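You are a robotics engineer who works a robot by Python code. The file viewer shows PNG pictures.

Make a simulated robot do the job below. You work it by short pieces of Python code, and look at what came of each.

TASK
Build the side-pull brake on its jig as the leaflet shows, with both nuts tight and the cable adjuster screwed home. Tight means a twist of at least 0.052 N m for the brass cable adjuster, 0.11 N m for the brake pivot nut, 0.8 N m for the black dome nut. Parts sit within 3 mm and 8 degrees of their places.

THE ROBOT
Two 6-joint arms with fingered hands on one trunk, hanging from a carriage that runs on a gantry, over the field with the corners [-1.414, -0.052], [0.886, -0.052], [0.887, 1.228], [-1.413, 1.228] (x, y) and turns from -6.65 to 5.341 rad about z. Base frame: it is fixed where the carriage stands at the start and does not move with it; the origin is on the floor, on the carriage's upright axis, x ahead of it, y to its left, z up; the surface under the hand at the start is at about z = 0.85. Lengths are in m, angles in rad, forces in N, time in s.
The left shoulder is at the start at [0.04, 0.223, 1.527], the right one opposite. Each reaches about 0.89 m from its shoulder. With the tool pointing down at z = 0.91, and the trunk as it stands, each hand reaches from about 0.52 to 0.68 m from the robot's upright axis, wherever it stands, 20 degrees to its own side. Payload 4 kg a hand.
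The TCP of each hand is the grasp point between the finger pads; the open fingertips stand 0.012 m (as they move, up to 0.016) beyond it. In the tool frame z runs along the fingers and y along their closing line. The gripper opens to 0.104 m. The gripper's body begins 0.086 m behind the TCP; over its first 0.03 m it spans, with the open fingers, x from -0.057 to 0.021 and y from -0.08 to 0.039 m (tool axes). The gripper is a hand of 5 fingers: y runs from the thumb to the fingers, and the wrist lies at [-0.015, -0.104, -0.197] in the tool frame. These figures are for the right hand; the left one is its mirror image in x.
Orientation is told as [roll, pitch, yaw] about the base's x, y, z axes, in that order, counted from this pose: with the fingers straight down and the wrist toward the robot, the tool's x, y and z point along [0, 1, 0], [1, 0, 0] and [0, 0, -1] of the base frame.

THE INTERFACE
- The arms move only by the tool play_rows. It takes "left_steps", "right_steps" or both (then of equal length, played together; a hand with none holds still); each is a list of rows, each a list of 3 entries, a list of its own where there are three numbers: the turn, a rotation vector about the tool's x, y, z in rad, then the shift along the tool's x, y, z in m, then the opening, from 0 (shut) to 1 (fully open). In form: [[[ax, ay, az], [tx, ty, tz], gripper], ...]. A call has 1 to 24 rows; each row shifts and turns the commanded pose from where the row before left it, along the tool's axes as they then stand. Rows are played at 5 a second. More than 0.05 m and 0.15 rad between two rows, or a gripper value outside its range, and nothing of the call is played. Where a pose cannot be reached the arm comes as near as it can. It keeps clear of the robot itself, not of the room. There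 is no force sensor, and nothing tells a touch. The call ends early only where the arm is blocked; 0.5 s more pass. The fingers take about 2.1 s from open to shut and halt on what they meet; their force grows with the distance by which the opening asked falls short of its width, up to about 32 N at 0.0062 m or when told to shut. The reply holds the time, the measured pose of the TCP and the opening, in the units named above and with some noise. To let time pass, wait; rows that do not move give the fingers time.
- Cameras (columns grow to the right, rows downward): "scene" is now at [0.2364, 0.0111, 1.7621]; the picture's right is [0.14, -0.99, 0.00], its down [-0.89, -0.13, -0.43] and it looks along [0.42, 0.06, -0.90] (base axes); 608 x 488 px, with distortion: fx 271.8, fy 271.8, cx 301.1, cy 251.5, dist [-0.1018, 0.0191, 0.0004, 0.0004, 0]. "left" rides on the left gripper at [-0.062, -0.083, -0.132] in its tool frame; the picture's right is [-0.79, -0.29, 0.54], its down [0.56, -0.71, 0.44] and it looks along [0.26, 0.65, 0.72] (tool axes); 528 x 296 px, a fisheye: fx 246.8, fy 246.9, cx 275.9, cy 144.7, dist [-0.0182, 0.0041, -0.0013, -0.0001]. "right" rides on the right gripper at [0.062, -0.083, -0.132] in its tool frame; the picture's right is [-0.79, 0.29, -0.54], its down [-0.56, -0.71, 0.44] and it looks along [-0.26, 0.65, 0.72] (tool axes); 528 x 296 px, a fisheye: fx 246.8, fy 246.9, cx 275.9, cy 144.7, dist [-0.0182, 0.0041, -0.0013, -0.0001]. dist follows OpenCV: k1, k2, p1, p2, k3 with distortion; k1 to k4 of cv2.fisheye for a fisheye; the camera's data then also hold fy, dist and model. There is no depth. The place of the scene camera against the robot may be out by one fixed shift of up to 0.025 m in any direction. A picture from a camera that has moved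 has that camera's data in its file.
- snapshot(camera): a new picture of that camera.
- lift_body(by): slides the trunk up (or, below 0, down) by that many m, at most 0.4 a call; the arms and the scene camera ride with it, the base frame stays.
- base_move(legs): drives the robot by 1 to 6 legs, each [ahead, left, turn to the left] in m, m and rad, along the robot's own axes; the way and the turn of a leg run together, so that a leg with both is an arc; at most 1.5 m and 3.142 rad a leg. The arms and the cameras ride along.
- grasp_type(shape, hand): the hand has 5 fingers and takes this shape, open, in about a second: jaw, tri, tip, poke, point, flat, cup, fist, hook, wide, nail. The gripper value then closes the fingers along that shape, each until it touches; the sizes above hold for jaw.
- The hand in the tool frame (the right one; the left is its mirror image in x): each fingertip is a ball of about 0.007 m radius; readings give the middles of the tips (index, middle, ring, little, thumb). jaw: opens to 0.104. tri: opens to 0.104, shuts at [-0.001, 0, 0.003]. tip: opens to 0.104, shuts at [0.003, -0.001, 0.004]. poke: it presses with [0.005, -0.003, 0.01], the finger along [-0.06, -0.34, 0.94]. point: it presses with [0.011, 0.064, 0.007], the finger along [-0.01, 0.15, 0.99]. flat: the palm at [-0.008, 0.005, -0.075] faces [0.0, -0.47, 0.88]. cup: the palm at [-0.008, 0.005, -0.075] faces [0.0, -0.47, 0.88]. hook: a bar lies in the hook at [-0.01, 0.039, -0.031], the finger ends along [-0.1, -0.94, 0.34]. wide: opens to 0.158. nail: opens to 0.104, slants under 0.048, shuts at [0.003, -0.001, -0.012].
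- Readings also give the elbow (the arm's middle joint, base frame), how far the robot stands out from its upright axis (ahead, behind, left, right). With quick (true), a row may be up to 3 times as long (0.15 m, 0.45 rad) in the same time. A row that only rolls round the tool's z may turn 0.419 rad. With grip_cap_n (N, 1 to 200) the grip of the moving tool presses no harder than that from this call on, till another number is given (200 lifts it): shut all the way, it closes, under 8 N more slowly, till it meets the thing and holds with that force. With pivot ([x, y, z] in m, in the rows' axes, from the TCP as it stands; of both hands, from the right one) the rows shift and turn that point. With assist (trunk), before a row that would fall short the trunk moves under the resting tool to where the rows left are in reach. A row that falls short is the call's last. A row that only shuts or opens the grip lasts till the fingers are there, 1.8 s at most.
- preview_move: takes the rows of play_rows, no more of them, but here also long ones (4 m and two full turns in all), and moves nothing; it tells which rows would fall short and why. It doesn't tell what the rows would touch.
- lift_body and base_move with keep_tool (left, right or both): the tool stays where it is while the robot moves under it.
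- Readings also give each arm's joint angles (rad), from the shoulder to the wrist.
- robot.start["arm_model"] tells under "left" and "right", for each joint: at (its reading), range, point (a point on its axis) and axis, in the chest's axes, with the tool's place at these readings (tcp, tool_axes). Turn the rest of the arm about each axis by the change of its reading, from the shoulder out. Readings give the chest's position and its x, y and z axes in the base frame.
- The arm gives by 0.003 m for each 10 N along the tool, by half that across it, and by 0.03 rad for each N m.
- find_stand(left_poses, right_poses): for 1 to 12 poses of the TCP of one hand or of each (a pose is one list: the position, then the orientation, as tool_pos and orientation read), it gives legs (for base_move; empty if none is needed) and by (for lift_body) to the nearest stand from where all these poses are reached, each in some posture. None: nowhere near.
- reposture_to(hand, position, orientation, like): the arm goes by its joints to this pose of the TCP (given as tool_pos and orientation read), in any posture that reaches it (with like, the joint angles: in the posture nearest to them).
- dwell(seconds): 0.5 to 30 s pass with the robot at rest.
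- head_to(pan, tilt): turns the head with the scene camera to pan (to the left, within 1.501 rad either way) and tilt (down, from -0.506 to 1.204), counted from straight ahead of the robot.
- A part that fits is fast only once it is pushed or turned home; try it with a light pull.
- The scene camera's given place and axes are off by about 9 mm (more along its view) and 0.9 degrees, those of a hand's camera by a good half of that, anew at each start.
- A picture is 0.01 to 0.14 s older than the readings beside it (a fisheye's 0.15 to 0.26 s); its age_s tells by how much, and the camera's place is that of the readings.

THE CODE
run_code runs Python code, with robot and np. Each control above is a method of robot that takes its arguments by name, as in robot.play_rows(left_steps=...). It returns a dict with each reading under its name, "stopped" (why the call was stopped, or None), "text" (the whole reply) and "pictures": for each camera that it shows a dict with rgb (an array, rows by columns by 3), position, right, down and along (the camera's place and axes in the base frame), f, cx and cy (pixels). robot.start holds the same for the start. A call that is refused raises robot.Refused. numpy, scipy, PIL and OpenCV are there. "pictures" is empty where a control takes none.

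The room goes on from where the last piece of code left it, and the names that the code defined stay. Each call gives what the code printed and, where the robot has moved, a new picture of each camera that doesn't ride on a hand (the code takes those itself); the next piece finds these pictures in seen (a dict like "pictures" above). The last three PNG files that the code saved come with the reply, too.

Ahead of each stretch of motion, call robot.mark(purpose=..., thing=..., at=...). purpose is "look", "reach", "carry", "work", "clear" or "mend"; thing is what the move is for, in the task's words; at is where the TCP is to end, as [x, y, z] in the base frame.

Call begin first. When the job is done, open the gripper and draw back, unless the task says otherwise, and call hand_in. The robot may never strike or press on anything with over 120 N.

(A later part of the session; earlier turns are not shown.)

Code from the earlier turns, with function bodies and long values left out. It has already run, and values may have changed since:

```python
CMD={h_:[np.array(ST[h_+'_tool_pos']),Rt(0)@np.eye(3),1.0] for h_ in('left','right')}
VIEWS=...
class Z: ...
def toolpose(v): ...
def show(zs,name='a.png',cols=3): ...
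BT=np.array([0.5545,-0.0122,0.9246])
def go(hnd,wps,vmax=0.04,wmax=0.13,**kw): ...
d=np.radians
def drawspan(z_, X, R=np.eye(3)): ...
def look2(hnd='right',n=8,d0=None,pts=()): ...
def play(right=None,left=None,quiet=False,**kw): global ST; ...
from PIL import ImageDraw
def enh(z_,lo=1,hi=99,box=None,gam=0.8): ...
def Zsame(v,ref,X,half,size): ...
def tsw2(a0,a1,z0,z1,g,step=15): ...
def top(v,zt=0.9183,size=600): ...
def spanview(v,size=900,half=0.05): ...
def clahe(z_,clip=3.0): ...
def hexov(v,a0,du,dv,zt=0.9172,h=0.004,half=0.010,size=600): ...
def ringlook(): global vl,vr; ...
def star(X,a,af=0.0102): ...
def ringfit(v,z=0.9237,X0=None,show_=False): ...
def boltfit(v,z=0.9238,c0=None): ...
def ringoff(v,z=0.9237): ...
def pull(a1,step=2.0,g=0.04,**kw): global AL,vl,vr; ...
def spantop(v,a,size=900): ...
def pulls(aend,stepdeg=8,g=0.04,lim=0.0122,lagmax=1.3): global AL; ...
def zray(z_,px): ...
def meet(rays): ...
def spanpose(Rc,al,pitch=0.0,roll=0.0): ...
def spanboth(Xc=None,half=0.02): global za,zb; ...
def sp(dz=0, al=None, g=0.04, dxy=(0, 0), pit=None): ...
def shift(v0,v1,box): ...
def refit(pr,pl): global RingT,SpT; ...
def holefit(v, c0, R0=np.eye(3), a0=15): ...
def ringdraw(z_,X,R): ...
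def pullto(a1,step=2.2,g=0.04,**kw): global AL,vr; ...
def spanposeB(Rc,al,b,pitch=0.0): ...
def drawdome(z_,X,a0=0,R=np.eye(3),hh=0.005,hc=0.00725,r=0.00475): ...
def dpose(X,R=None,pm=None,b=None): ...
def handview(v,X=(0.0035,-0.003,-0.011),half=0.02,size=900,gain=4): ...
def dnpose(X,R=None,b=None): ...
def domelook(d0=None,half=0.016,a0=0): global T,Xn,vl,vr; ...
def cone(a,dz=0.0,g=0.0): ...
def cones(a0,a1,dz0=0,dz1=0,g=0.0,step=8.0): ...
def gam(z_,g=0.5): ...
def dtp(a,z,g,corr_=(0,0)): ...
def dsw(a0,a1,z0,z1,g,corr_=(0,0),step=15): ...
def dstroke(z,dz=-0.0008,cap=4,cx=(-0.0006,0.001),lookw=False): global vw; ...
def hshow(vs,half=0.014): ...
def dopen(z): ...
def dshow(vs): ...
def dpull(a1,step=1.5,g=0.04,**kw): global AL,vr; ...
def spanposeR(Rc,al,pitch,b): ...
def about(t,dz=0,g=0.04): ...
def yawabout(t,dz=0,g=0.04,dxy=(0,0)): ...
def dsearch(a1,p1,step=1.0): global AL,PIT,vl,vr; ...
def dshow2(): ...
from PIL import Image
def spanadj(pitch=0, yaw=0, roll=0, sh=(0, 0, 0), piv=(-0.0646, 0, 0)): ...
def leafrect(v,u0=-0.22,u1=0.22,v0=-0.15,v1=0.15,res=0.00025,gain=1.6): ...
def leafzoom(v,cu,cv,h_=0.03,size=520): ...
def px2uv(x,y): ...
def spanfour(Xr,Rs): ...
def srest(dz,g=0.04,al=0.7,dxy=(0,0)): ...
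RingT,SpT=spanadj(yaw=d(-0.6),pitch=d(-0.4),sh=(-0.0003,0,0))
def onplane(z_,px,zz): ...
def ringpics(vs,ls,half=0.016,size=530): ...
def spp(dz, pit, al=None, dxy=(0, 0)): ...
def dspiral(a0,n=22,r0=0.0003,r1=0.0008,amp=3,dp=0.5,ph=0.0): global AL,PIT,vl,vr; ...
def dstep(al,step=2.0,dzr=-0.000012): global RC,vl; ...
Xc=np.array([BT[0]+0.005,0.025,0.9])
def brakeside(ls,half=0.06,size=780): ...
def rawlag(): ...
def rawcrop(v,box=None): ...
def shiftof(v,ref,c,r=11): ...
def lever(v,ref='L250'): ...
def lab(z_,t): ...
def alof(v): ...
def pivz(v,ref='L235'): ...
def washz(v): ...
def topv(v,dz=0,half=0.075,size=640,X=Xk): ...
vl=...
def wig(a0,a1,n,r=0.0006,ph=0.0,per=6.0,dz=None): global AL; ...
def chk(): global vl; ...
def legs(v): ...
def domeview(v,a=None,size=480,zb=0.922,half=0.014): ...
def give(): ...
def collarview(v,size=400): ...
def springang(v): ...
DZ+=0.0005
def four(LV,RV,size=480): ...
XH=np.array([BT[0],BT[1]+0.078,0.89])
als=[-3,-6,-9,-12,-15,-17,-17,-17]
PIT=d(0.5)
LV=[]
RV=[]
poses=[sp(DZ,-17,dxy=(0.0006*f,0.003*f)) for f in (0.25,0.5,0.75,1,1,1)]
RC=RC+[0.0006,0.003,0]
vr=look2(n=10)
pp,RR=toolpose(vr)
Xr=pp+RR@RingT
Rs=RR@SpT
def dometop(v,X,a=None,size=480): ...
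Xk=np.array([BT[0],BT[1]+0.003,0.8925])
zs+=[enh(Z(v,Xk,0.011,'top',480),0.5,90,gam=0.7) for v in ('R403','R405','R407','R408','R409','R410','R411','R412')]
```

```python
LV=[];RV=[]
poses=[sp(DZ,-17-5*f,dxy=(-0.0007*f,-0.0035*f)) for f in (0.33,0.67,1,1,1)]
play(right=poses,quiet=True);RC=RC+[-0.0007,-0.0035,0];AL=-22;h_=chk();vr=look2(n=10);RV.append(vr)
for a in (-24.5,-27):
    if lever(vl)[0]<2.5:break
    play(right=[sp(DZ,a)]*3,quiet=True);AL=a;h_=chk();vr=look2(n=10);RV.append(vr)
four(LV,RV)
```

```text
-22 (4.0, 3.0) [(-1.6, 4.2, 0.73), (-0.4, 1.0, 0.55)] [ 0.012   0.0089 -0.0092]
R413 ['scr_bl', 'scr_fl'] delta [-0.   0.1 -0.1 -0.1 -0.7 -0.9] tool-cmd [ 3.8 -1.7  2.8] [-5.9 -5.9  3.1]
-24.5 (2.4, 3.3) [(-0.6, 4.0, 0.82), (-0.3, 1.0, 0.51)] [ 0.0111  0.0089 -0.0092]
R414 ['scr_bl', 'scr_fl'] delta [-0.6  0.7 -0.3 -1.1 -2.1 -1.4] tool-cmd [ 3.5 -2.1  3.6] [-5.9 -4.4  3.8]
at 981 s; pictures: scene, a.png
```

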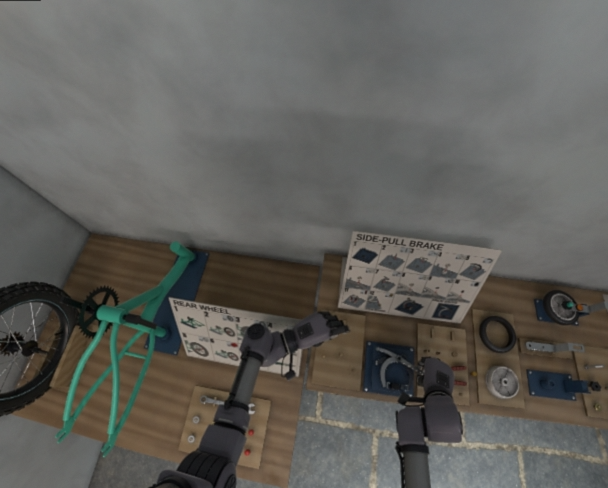

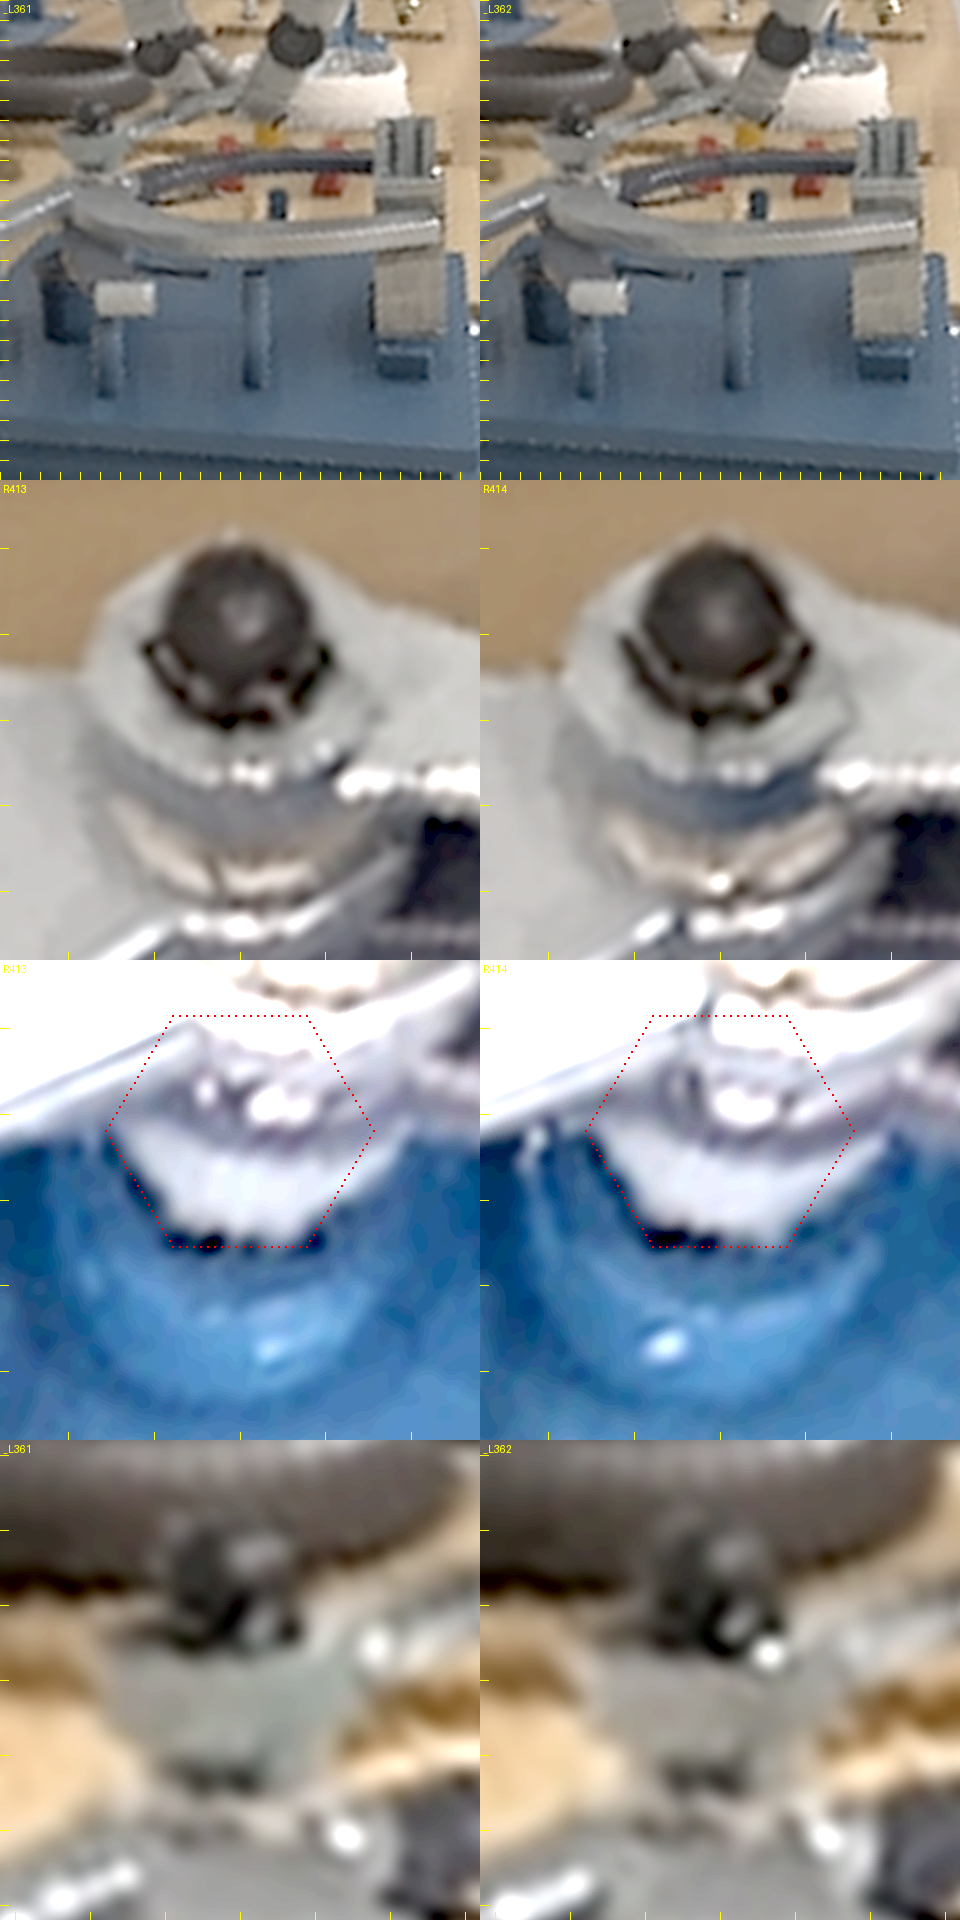

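```python
import inspect
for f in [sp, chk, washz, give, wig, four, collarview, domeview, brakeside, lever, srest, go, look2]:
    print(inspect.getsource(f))
print(AL,DZ,PIT,RC,CMD['right'][0],CMD['right'][2])
```

```text
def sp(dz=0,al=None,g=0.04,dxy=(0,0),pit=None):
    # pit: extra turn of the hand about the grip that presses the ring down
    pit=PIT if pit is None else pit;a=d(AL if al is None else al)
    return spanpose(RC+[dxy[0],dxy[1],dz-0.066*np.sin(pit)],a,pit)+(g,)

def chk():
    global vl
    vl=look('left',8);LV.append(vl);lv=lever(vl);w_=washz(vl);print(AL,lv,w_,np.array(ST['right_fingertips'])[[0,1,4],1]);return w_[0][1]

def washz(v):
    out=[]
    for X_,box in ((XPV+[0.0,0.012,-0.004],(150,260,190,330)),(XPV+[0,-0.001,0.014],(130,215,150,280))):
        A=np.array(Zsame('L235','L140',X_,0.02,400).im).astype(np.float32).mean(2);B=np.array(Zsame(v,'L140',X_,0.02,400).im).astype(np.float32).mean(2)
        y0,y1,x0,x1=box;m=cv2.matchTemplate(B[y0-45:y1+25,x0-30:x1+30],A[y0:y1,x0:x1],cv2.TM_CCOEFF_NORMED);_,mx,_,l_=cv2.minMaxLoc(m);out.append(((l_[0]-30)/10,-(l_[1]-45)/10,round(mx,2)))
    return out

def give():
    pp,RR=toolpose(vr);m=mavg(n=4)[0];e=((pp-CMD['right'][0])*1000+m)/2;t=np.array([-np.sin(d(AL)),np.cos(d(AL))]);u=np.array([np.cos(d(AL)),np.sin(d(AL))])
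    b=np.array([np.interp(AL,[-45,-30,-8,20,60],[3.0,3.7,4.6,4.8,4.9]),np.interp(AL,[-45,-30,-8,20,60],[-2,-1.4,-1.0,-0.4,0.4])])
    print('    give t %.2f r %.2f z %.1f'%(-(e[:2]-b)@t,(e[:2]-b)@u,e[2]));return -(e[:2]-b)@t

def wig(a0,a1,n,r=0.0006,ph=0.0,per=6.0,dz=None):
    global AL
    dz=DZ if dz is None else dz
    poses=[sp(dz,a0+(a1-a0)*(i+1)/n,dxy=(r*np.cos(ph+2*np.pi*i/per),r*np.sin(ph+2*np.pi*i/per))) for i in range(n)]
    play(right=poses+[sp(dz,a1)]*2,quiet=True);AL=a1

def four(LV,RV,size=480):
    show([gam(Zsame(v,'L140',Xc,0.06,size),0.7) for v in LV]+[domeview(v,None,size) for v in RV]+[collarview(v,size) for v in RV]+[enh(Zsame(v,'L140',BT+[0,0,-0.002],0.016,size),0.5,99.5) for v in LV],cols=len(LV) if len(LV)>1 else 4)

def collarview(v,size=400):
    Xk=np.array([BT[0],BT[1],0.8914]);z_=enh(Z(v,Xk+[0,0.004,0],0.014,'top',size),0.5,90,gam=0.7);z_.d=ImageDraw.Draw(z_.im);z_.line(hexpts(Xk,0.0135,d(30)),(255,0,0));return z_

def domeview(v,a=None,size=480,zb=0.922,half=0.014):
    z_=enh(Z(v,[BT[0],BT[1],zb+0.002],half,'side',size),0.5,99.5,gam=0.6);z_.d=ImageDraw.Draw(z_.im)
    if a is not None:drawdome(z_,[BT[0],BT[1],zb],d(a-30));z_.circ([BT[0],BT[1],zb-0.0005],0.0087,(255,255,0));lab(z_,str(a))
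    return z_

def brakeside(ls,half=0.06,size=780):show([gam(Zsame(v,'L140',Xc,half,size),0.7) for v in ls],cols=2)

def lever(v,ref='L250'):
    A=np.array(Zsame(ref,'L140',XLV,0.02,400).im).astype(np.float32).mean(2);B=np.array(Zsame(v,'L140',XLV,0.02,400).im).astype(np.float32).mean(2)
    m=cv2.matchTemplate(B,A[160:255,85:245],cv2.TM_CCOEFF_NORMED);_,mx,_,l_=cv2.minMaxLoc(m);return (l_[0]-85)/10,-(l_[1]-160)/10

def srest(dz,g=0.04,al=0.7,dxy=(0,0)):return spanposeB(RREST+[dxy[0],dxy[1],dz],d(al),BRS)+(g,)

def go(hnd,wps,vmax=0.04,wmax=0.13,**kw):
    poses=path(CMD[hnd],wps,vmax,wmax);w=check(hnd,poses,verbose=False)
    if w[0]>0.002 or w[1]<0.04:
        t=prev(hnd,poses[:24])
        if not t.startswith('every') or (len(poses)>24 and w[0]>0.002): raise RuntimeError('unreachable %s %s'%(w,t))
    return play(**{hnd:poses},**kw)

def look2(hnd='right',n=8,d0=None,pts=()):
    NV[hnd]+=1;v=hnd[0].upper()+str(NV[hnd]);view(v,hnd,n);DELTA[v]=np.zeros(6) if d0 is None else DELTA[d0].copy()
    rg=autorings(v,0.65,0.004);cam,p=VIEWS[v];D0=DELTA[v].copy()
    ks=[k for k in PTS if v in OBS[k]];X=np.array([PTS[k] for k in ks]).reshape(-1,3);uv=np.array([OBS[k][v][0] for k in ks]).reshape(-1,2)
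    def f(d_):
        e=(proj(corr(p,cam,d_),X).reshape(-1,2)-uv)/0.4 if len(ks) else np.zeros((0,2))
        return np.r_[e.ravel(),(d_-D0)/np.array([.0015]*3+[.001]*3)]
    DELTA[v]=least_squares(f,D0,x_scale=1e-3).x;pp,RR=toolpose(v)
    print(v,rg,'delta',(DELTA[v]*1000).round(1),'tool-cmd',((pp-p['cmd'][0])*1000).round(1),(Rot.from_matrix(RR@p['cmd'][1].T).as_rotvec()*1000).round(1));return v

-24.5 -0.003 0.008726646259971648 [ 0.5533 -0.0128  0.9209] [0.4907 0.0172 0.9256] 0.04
at 981 s; pictures: none, as the robot has not moved
```

```python
chk();vr=look2(n=8);four([vl],[vr],size=640);give()
```

```text
-24.5 (2.4, 3.3) [(-0.6, 4.0, 0.82), (-0.3, 1.0, 0.51)] [ 0.0111  0.0089 -0.0092]
R415 ['scr_bl', 'scr_fl'] delta [-0.6  0.7 -0.3 -1.1 -2.1 -1.4] tool-cmd [ 3.5 -2.1  3.6] [-5.9 -4.4  3.8]
Traceback (most recent call last):
  File "code523", line 1, in <module>
    chk();vr=look2(n=8);four([vl],[vr],size=640);give()
                        ~~~~^^^^^^^^^^^^^^^^^^^^
  File "code515", line 5, in four
    show([gam(Zsame(v,'L140',Xc,0.06,size),0.7) for v in LV]+[domeview(v,None,size) for v in RV]+[collarview(v,size) for v in RV]+[enh(Zsame(v,'L140',BT+[0,0,-0.002],0.016,size),0.5,99.5) for v in LV],cols=len(LV) if len(LV)>1 else 4)
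    ~~~~^^^^^^^^^^^^^^^^^^^^^^^^^^^^^^^^^^^^^^^^^^^^^^^^^^^^^^^^^^^^^^^^^^^^^^^^^^^^^^^^^^^^^^^^^^^^^^^^^^^^^^^^^^^^^^^^^^^^^^^^^^^^^^^^^^^^^^^^^^^^^^^^^^^^^^^^^^^^^^^^^^^^^^^^^^^^^^^^^^^^^^^^^^^^^^^^^^^^^^^^^^^^^^^^^^^^^^^^^^^^^^^^^^
  File "code70", line 5, in show
    assert max(im.size)<=2000
           ^^^^^^^^^^^^^^^^^^
AssertionError
at 981 s; pictures: none, as the robot has not moved
```

```python
def four2(vl,vr,size=760):
    show([gam(Zsame(vl,'L140',Xc,0.06,size),0.7),domeview(vr,None,size),collarview(vr,size),enh(Zsame(vl,'L140',BT+[0,0,-0.002],0.016,size),0.5,99.5)],cols=2)
four2(vl,vr);give()
```

```text
give t -0.39 r 0.04 z 4.2
at 981 s; pictures: a.png
```

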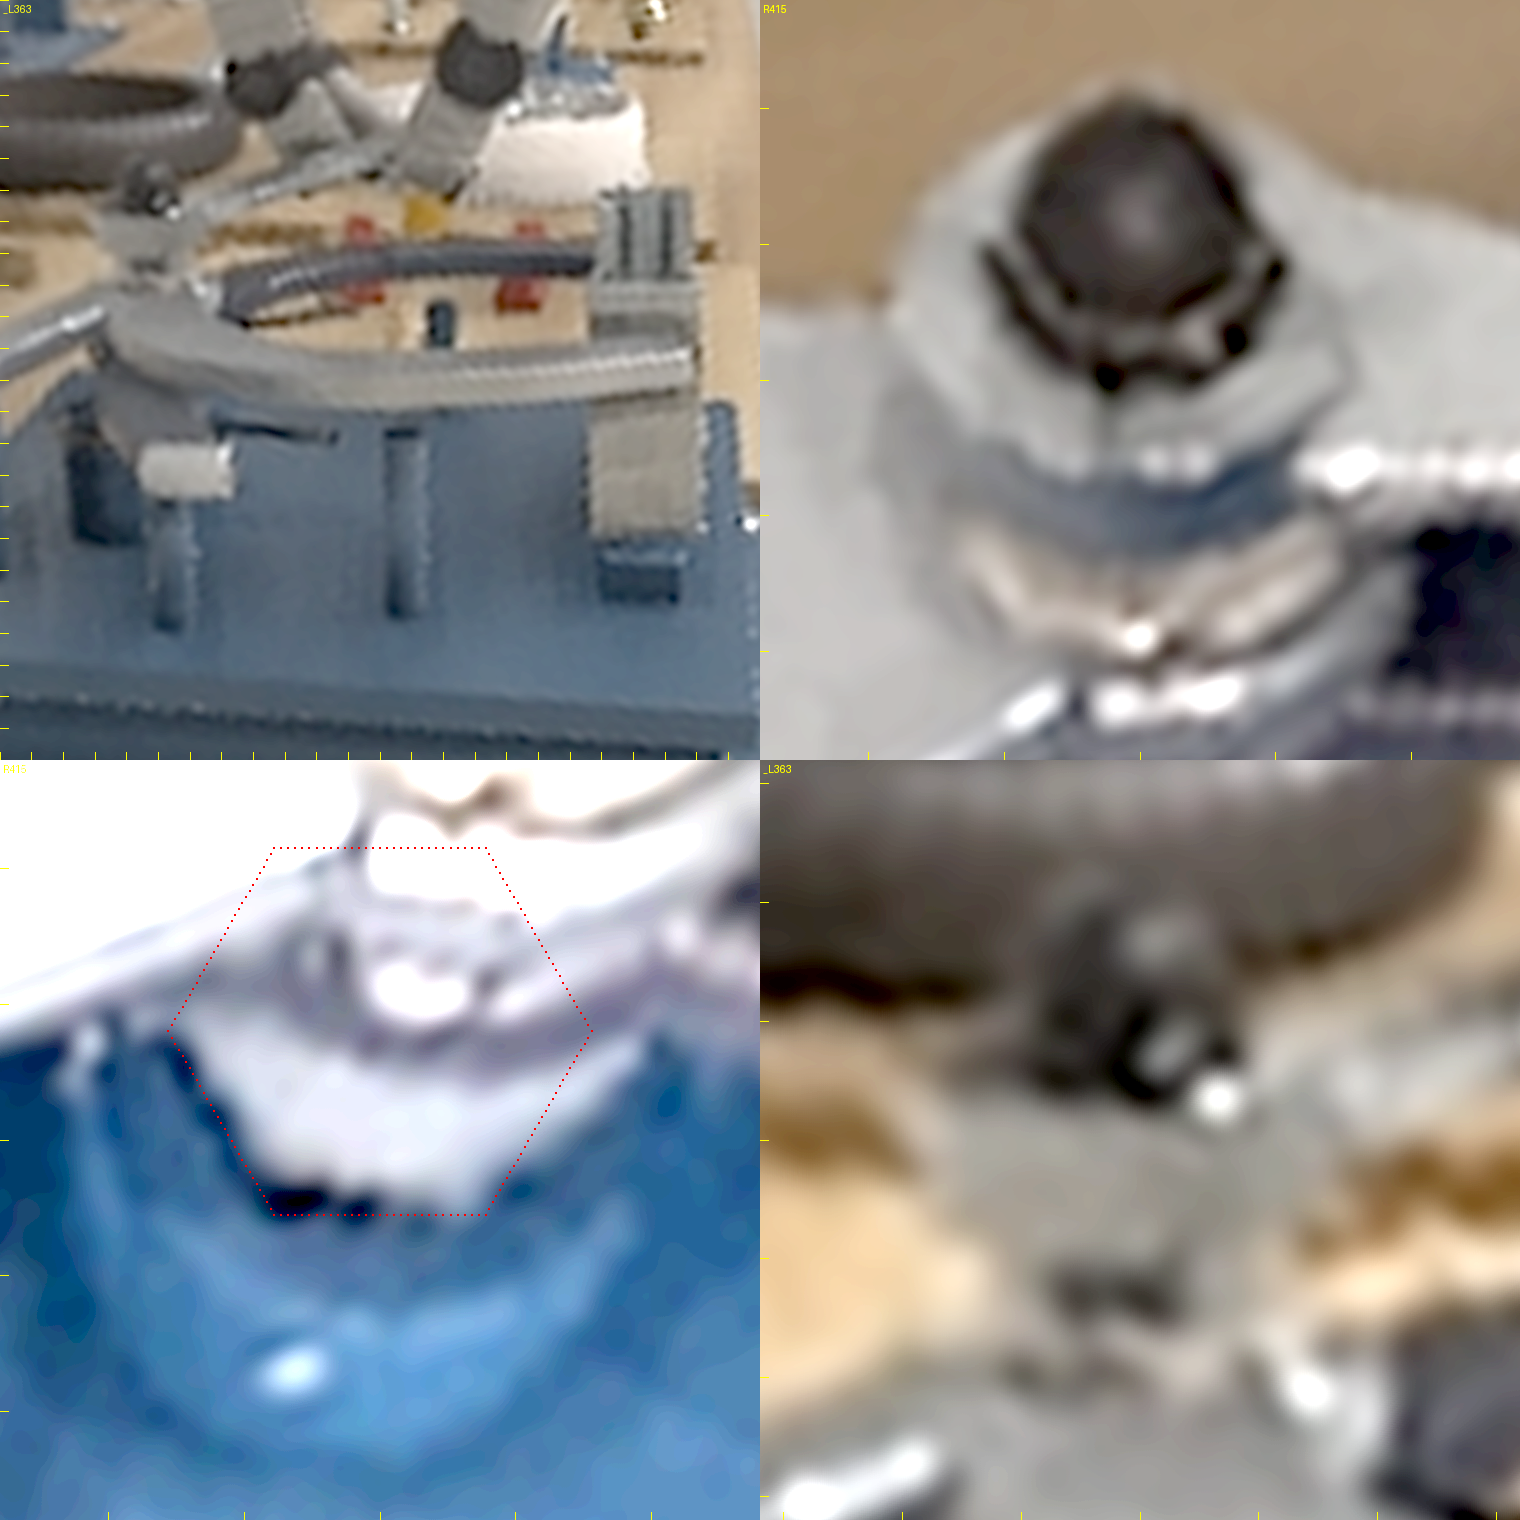

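```python
print(XH,Xc)
show([gam(Zsame('L235','L140',Xc,0.07,760),0.7),gam(Zsame(vl,'L140',Xc,0.07,760),0.7),gam(Z(vr,XH,0.05,'side',760),0.7),gam(Z(vr,XH+[0,-0.03,0],0.08,'top',760),0.7)],cols=2)
Image.fromarray(VIEWS[vr][1]['rgb'].astype(np.uint8)).resize((1584,888),Image.BICUBIC).save('b.png')
```

```text
[0.5545 0.0658 0.89  ] [0.5595 0.025  0.9   ]
at 981 s; pictures: a.png, b.png
```

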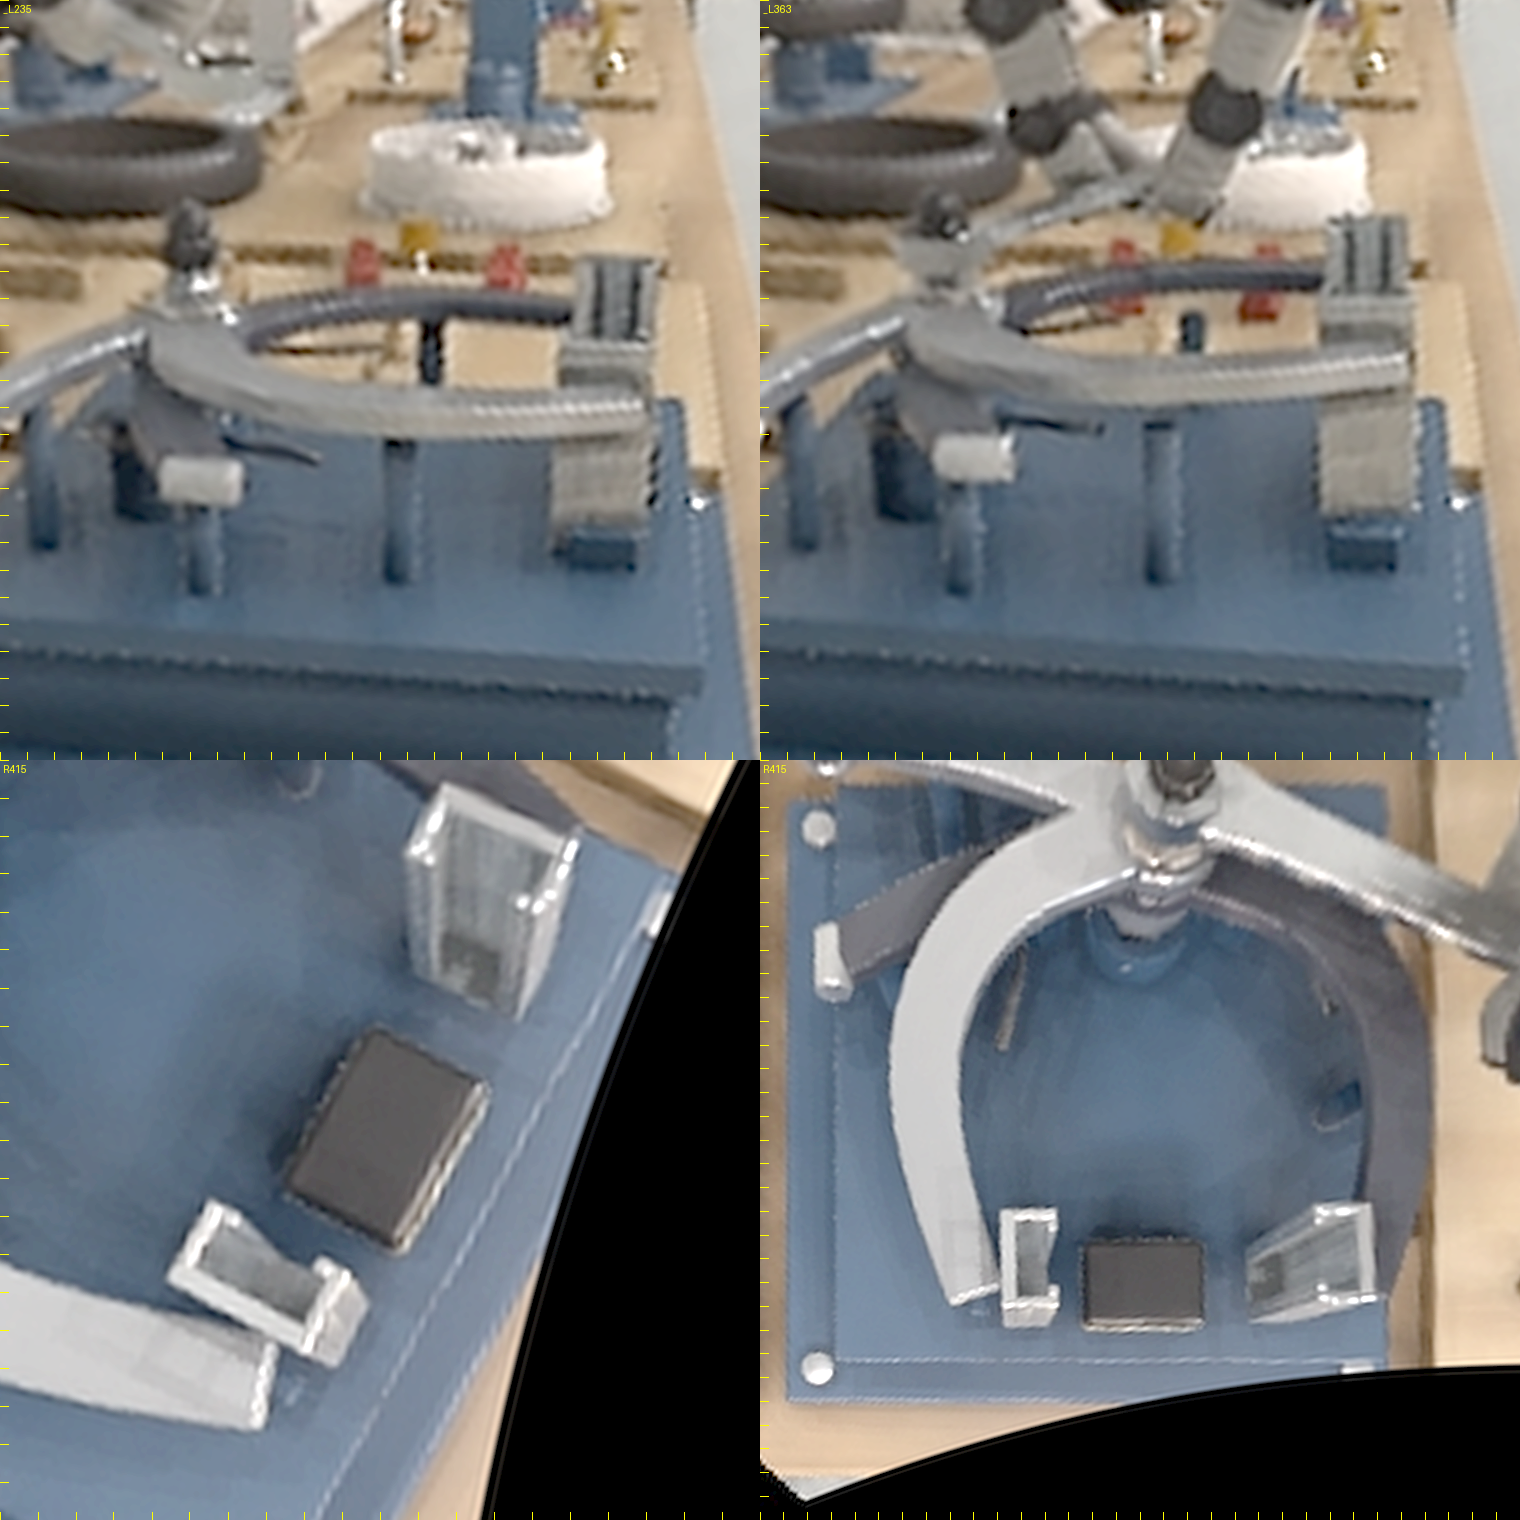

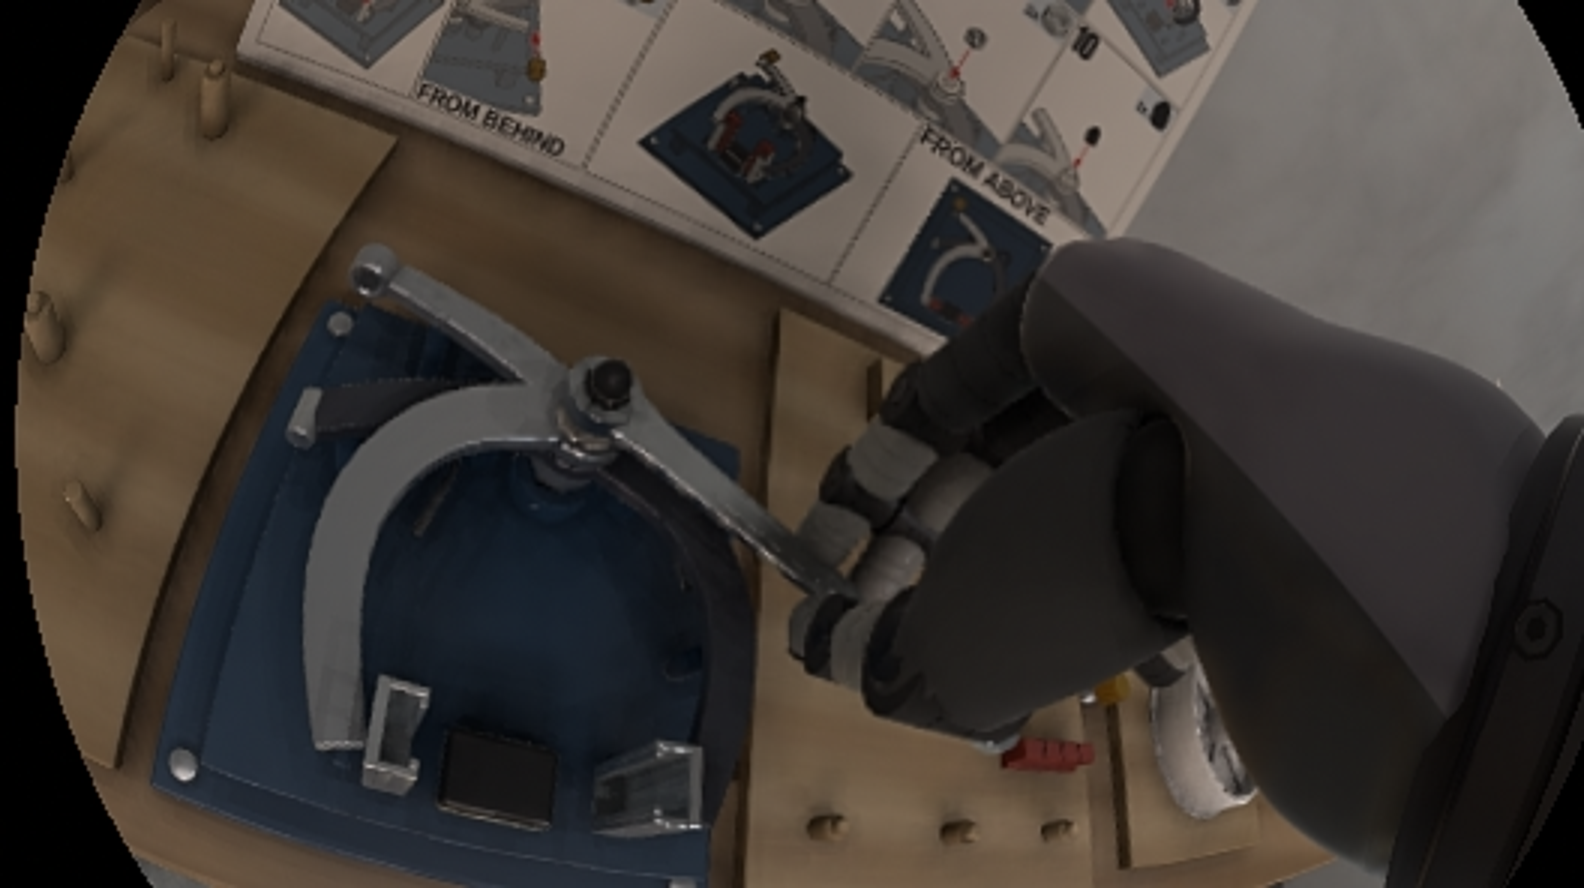

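```python
robot.mark(purpose='mend',thing='brake on its jig',at=list(sp(DZ,-27.5)[0]))
RC=RC+[0,0.0008,0]
play(right=[sp(DZ,-25.5),sp(DZ,-26.5),sp(DZ,-27.5)]+[sp(DZ,-27.5)]*2,quiet=True);AL=-27.5
chk();vr=look2(n=8,d0=vr);give()
def four3(vl,vr,size=760):
    show([gam(Zsame(vl,'L140',Xc,0.06,size),0.7),gam(Z(vr,XH+[0,-0.03,0],0.07,'top',size),0.7),collarview(vr,size),domeview(vr,None,size)],cols=2)
four3(vl,vr)
```

```text
-27.5 (1.2, 0.1) [(0.7, 2.8, 0.85), (1.1, 1.1, 0.68)] [ 0.0111  0.0089 -0.0092]
R416 ['scr_bl', 'scr_fl'] delta [-0.7  0.2 -0.1 -0.3 -2.  -0.8] tool-cmd [ 3.6 -2.8  2.2] [-7.9 -4.8  3.1]
    give t 0.37 r 0.18 z 2.5
at 982 s; pictures: scene, a.png
```

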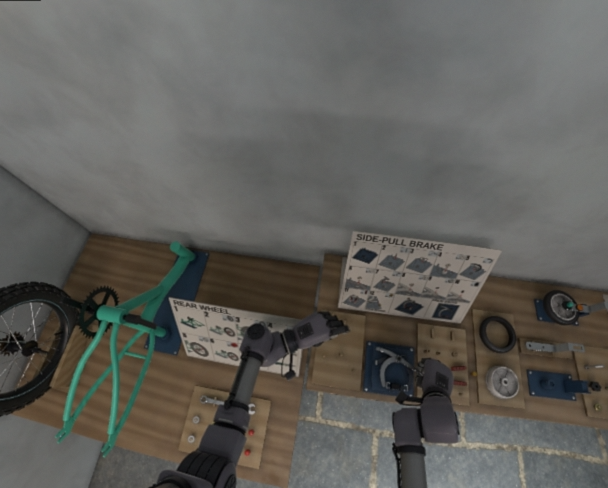

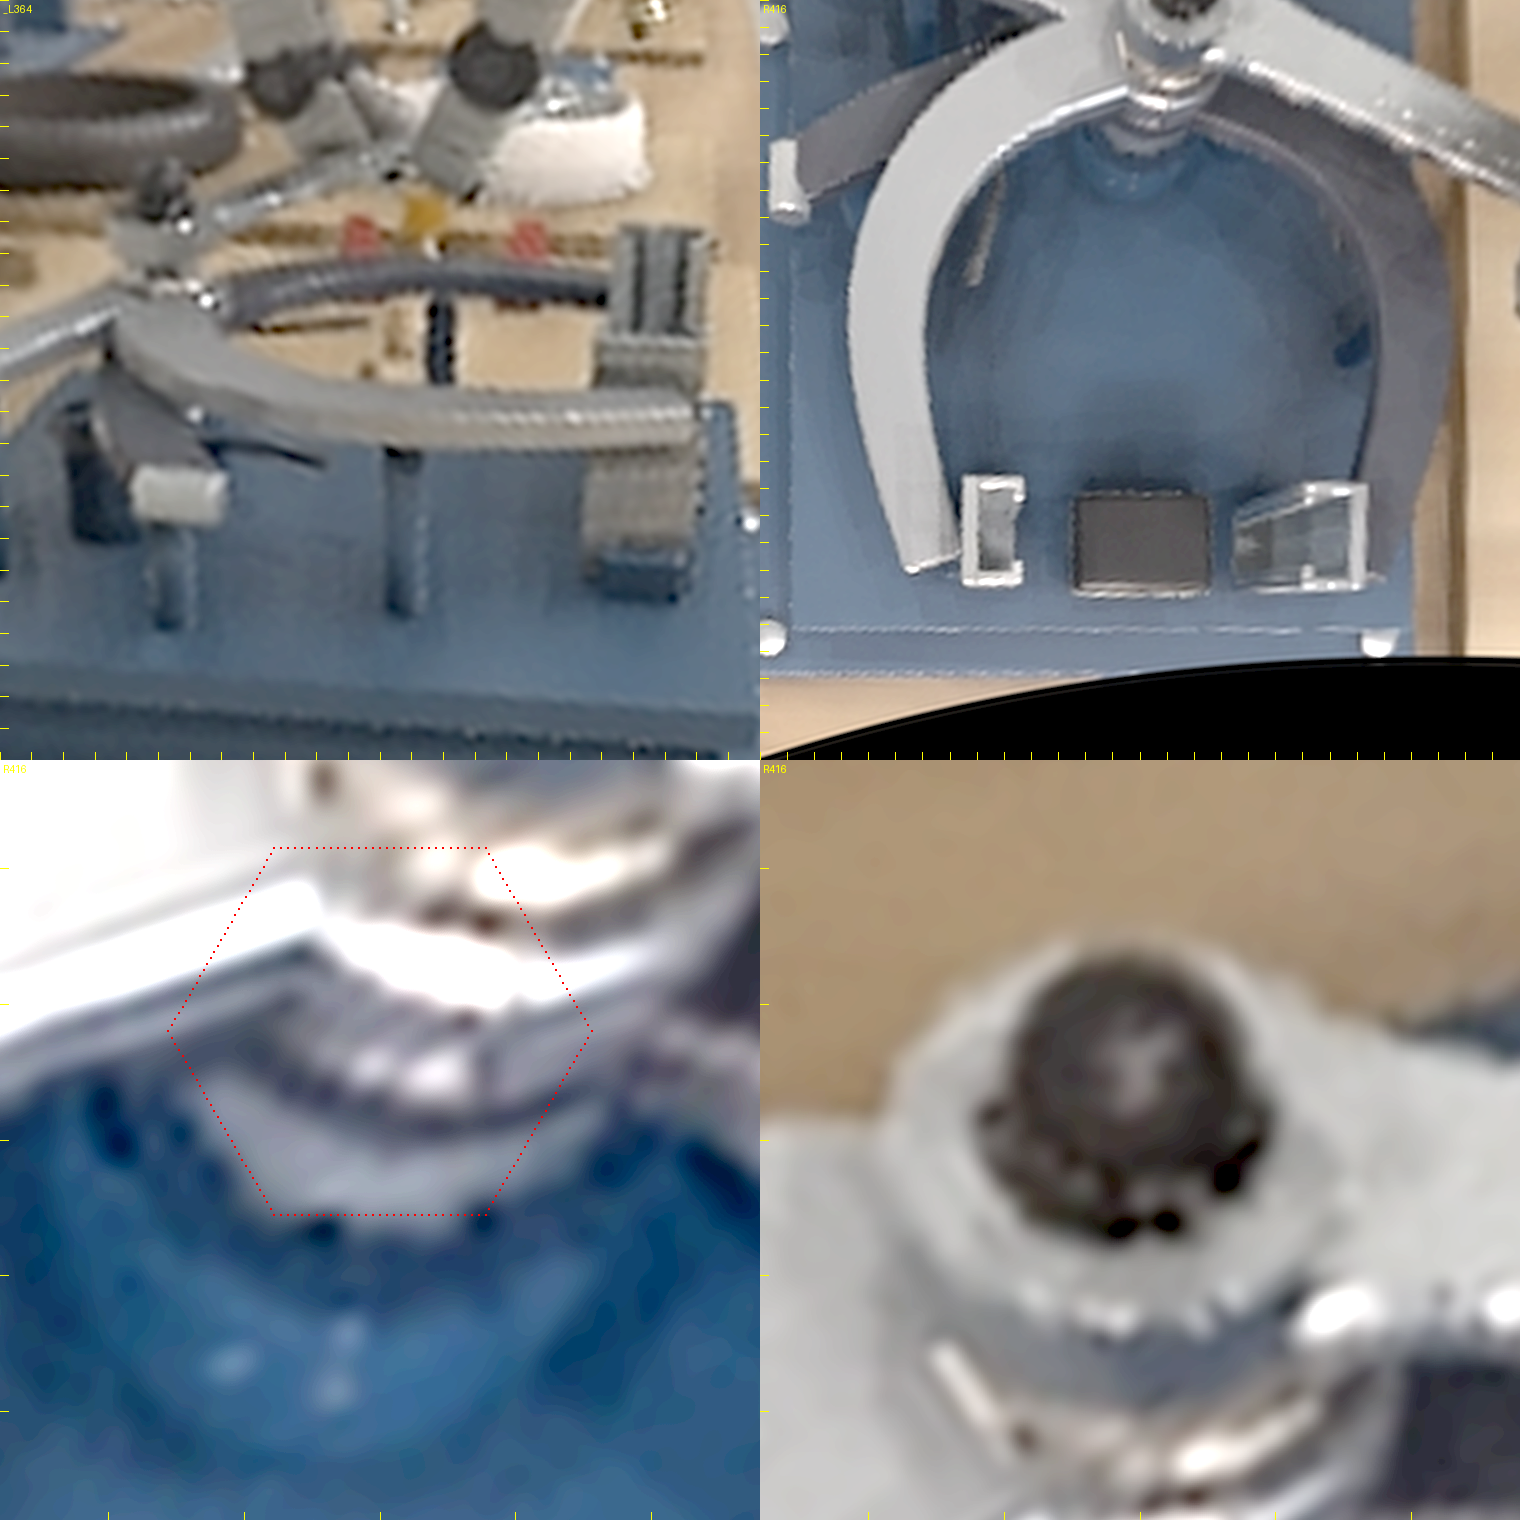

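```python
def drive(a1,dRC=(0,0,0),n=None,pit=None,dz=None,nh=2,r=0.0,per=6.0):
    global AL,RC,PIT,DZ
    n=n or max(2,int(np.ceil(abs(a1-AL)/2.5)));p1=PIT if pit is None else d(pit);z1=DZ if dz is None else dz;dRC=np.array(dRC,float)
    poses=[]
    for i in range(n):
        f=(i+1)/n;w_=r*np.array([np.cos(2*np.pi*i/per),np.sin(2*np.pi*i/per)]) if i<n-1 else np.zeros(2)
        poses.append(sp(DZ+(z1-DZ)*f+dRC[2]*f,AL+(a1-AL)*f,dxy=dRC[:2]*f+w_,pit=PIT+(p1-PIT)*f))
    play(right=poses+[poses[-1]]*nh,quiet=True);AL=a1;RC=RC+dRC;PIT=p1;DZ=z1
def see():
    global vr
    chk();vr=look2(n=8,d0=vr);give();four3(vl,vr)
robot.mark(purpose='mend',thing='brake on its jig',at=list(sp(DZ,-12)[0]))
drive(-12,(-0.0005,0.002,0),pit=1.5);see()
```

```text
-12 (2.3, 3.6) [(0.1, 1.6, 0.79), (1.0, 2.4, 0.67)] [ 0.0111  0.0089 -0.0092]
R417 ['scr_bl', 'scr_fl'] delta [-0.   0.6 -1.1 -1.  -1.2 -0.9] tool-cmd [ 3.7 -2.2  2.4] [-7.9 -0.5  0.9]
    give t 0.60 r 0.02 z 2.9
at 984 s; pictures: scene, a.png
```

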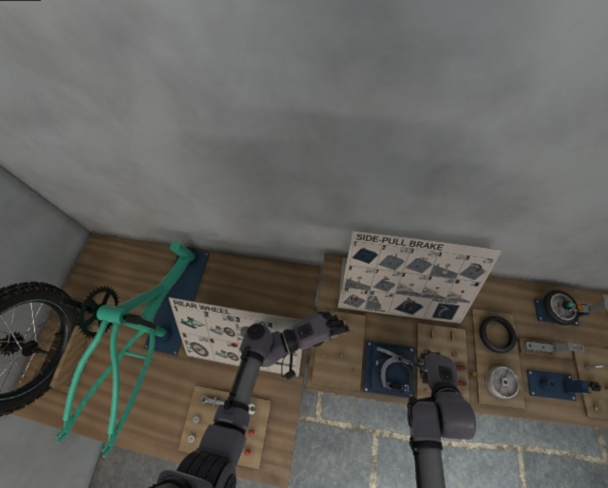

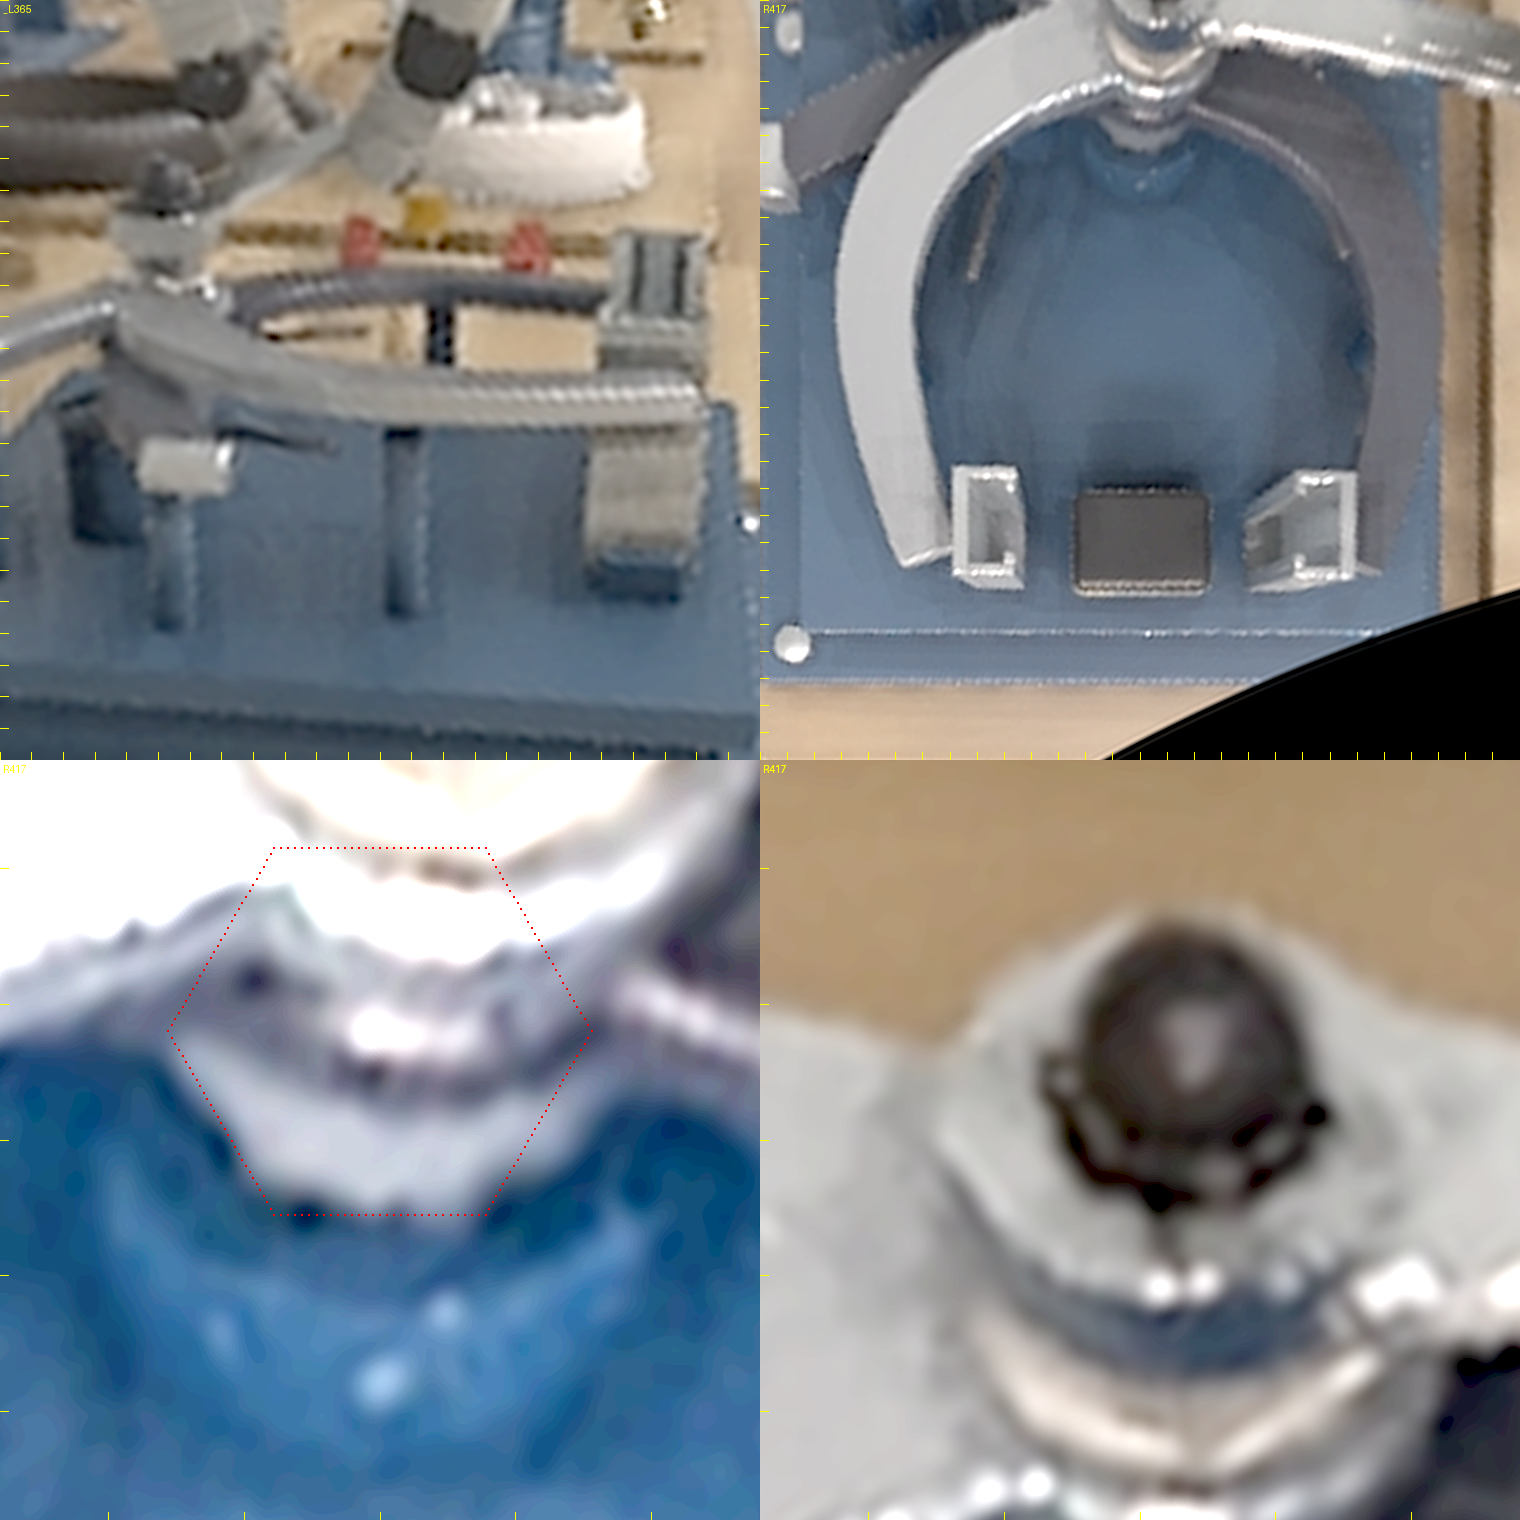

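```python
drive(-5,(0.0022,0.0012,0));see()
```

```text
-5 (3.4, 1.2) [(0.9, 2.6, 0.83), (0.5, 1.7, 0.69)] [ 0.0111  0.0081 -0.0092]
R418 ['scr_bl', 'scr_fl'] delta [ 1.1  0.7 -2.6 -1.1 -0.2 -1.1] tool-cmd [ 2.8 -1.3  1.8] [-10.3   1.4  -5.3]
    give t 0.55 r -1.05 z 2.4
at 985 s; pictures: scene, a.png
```

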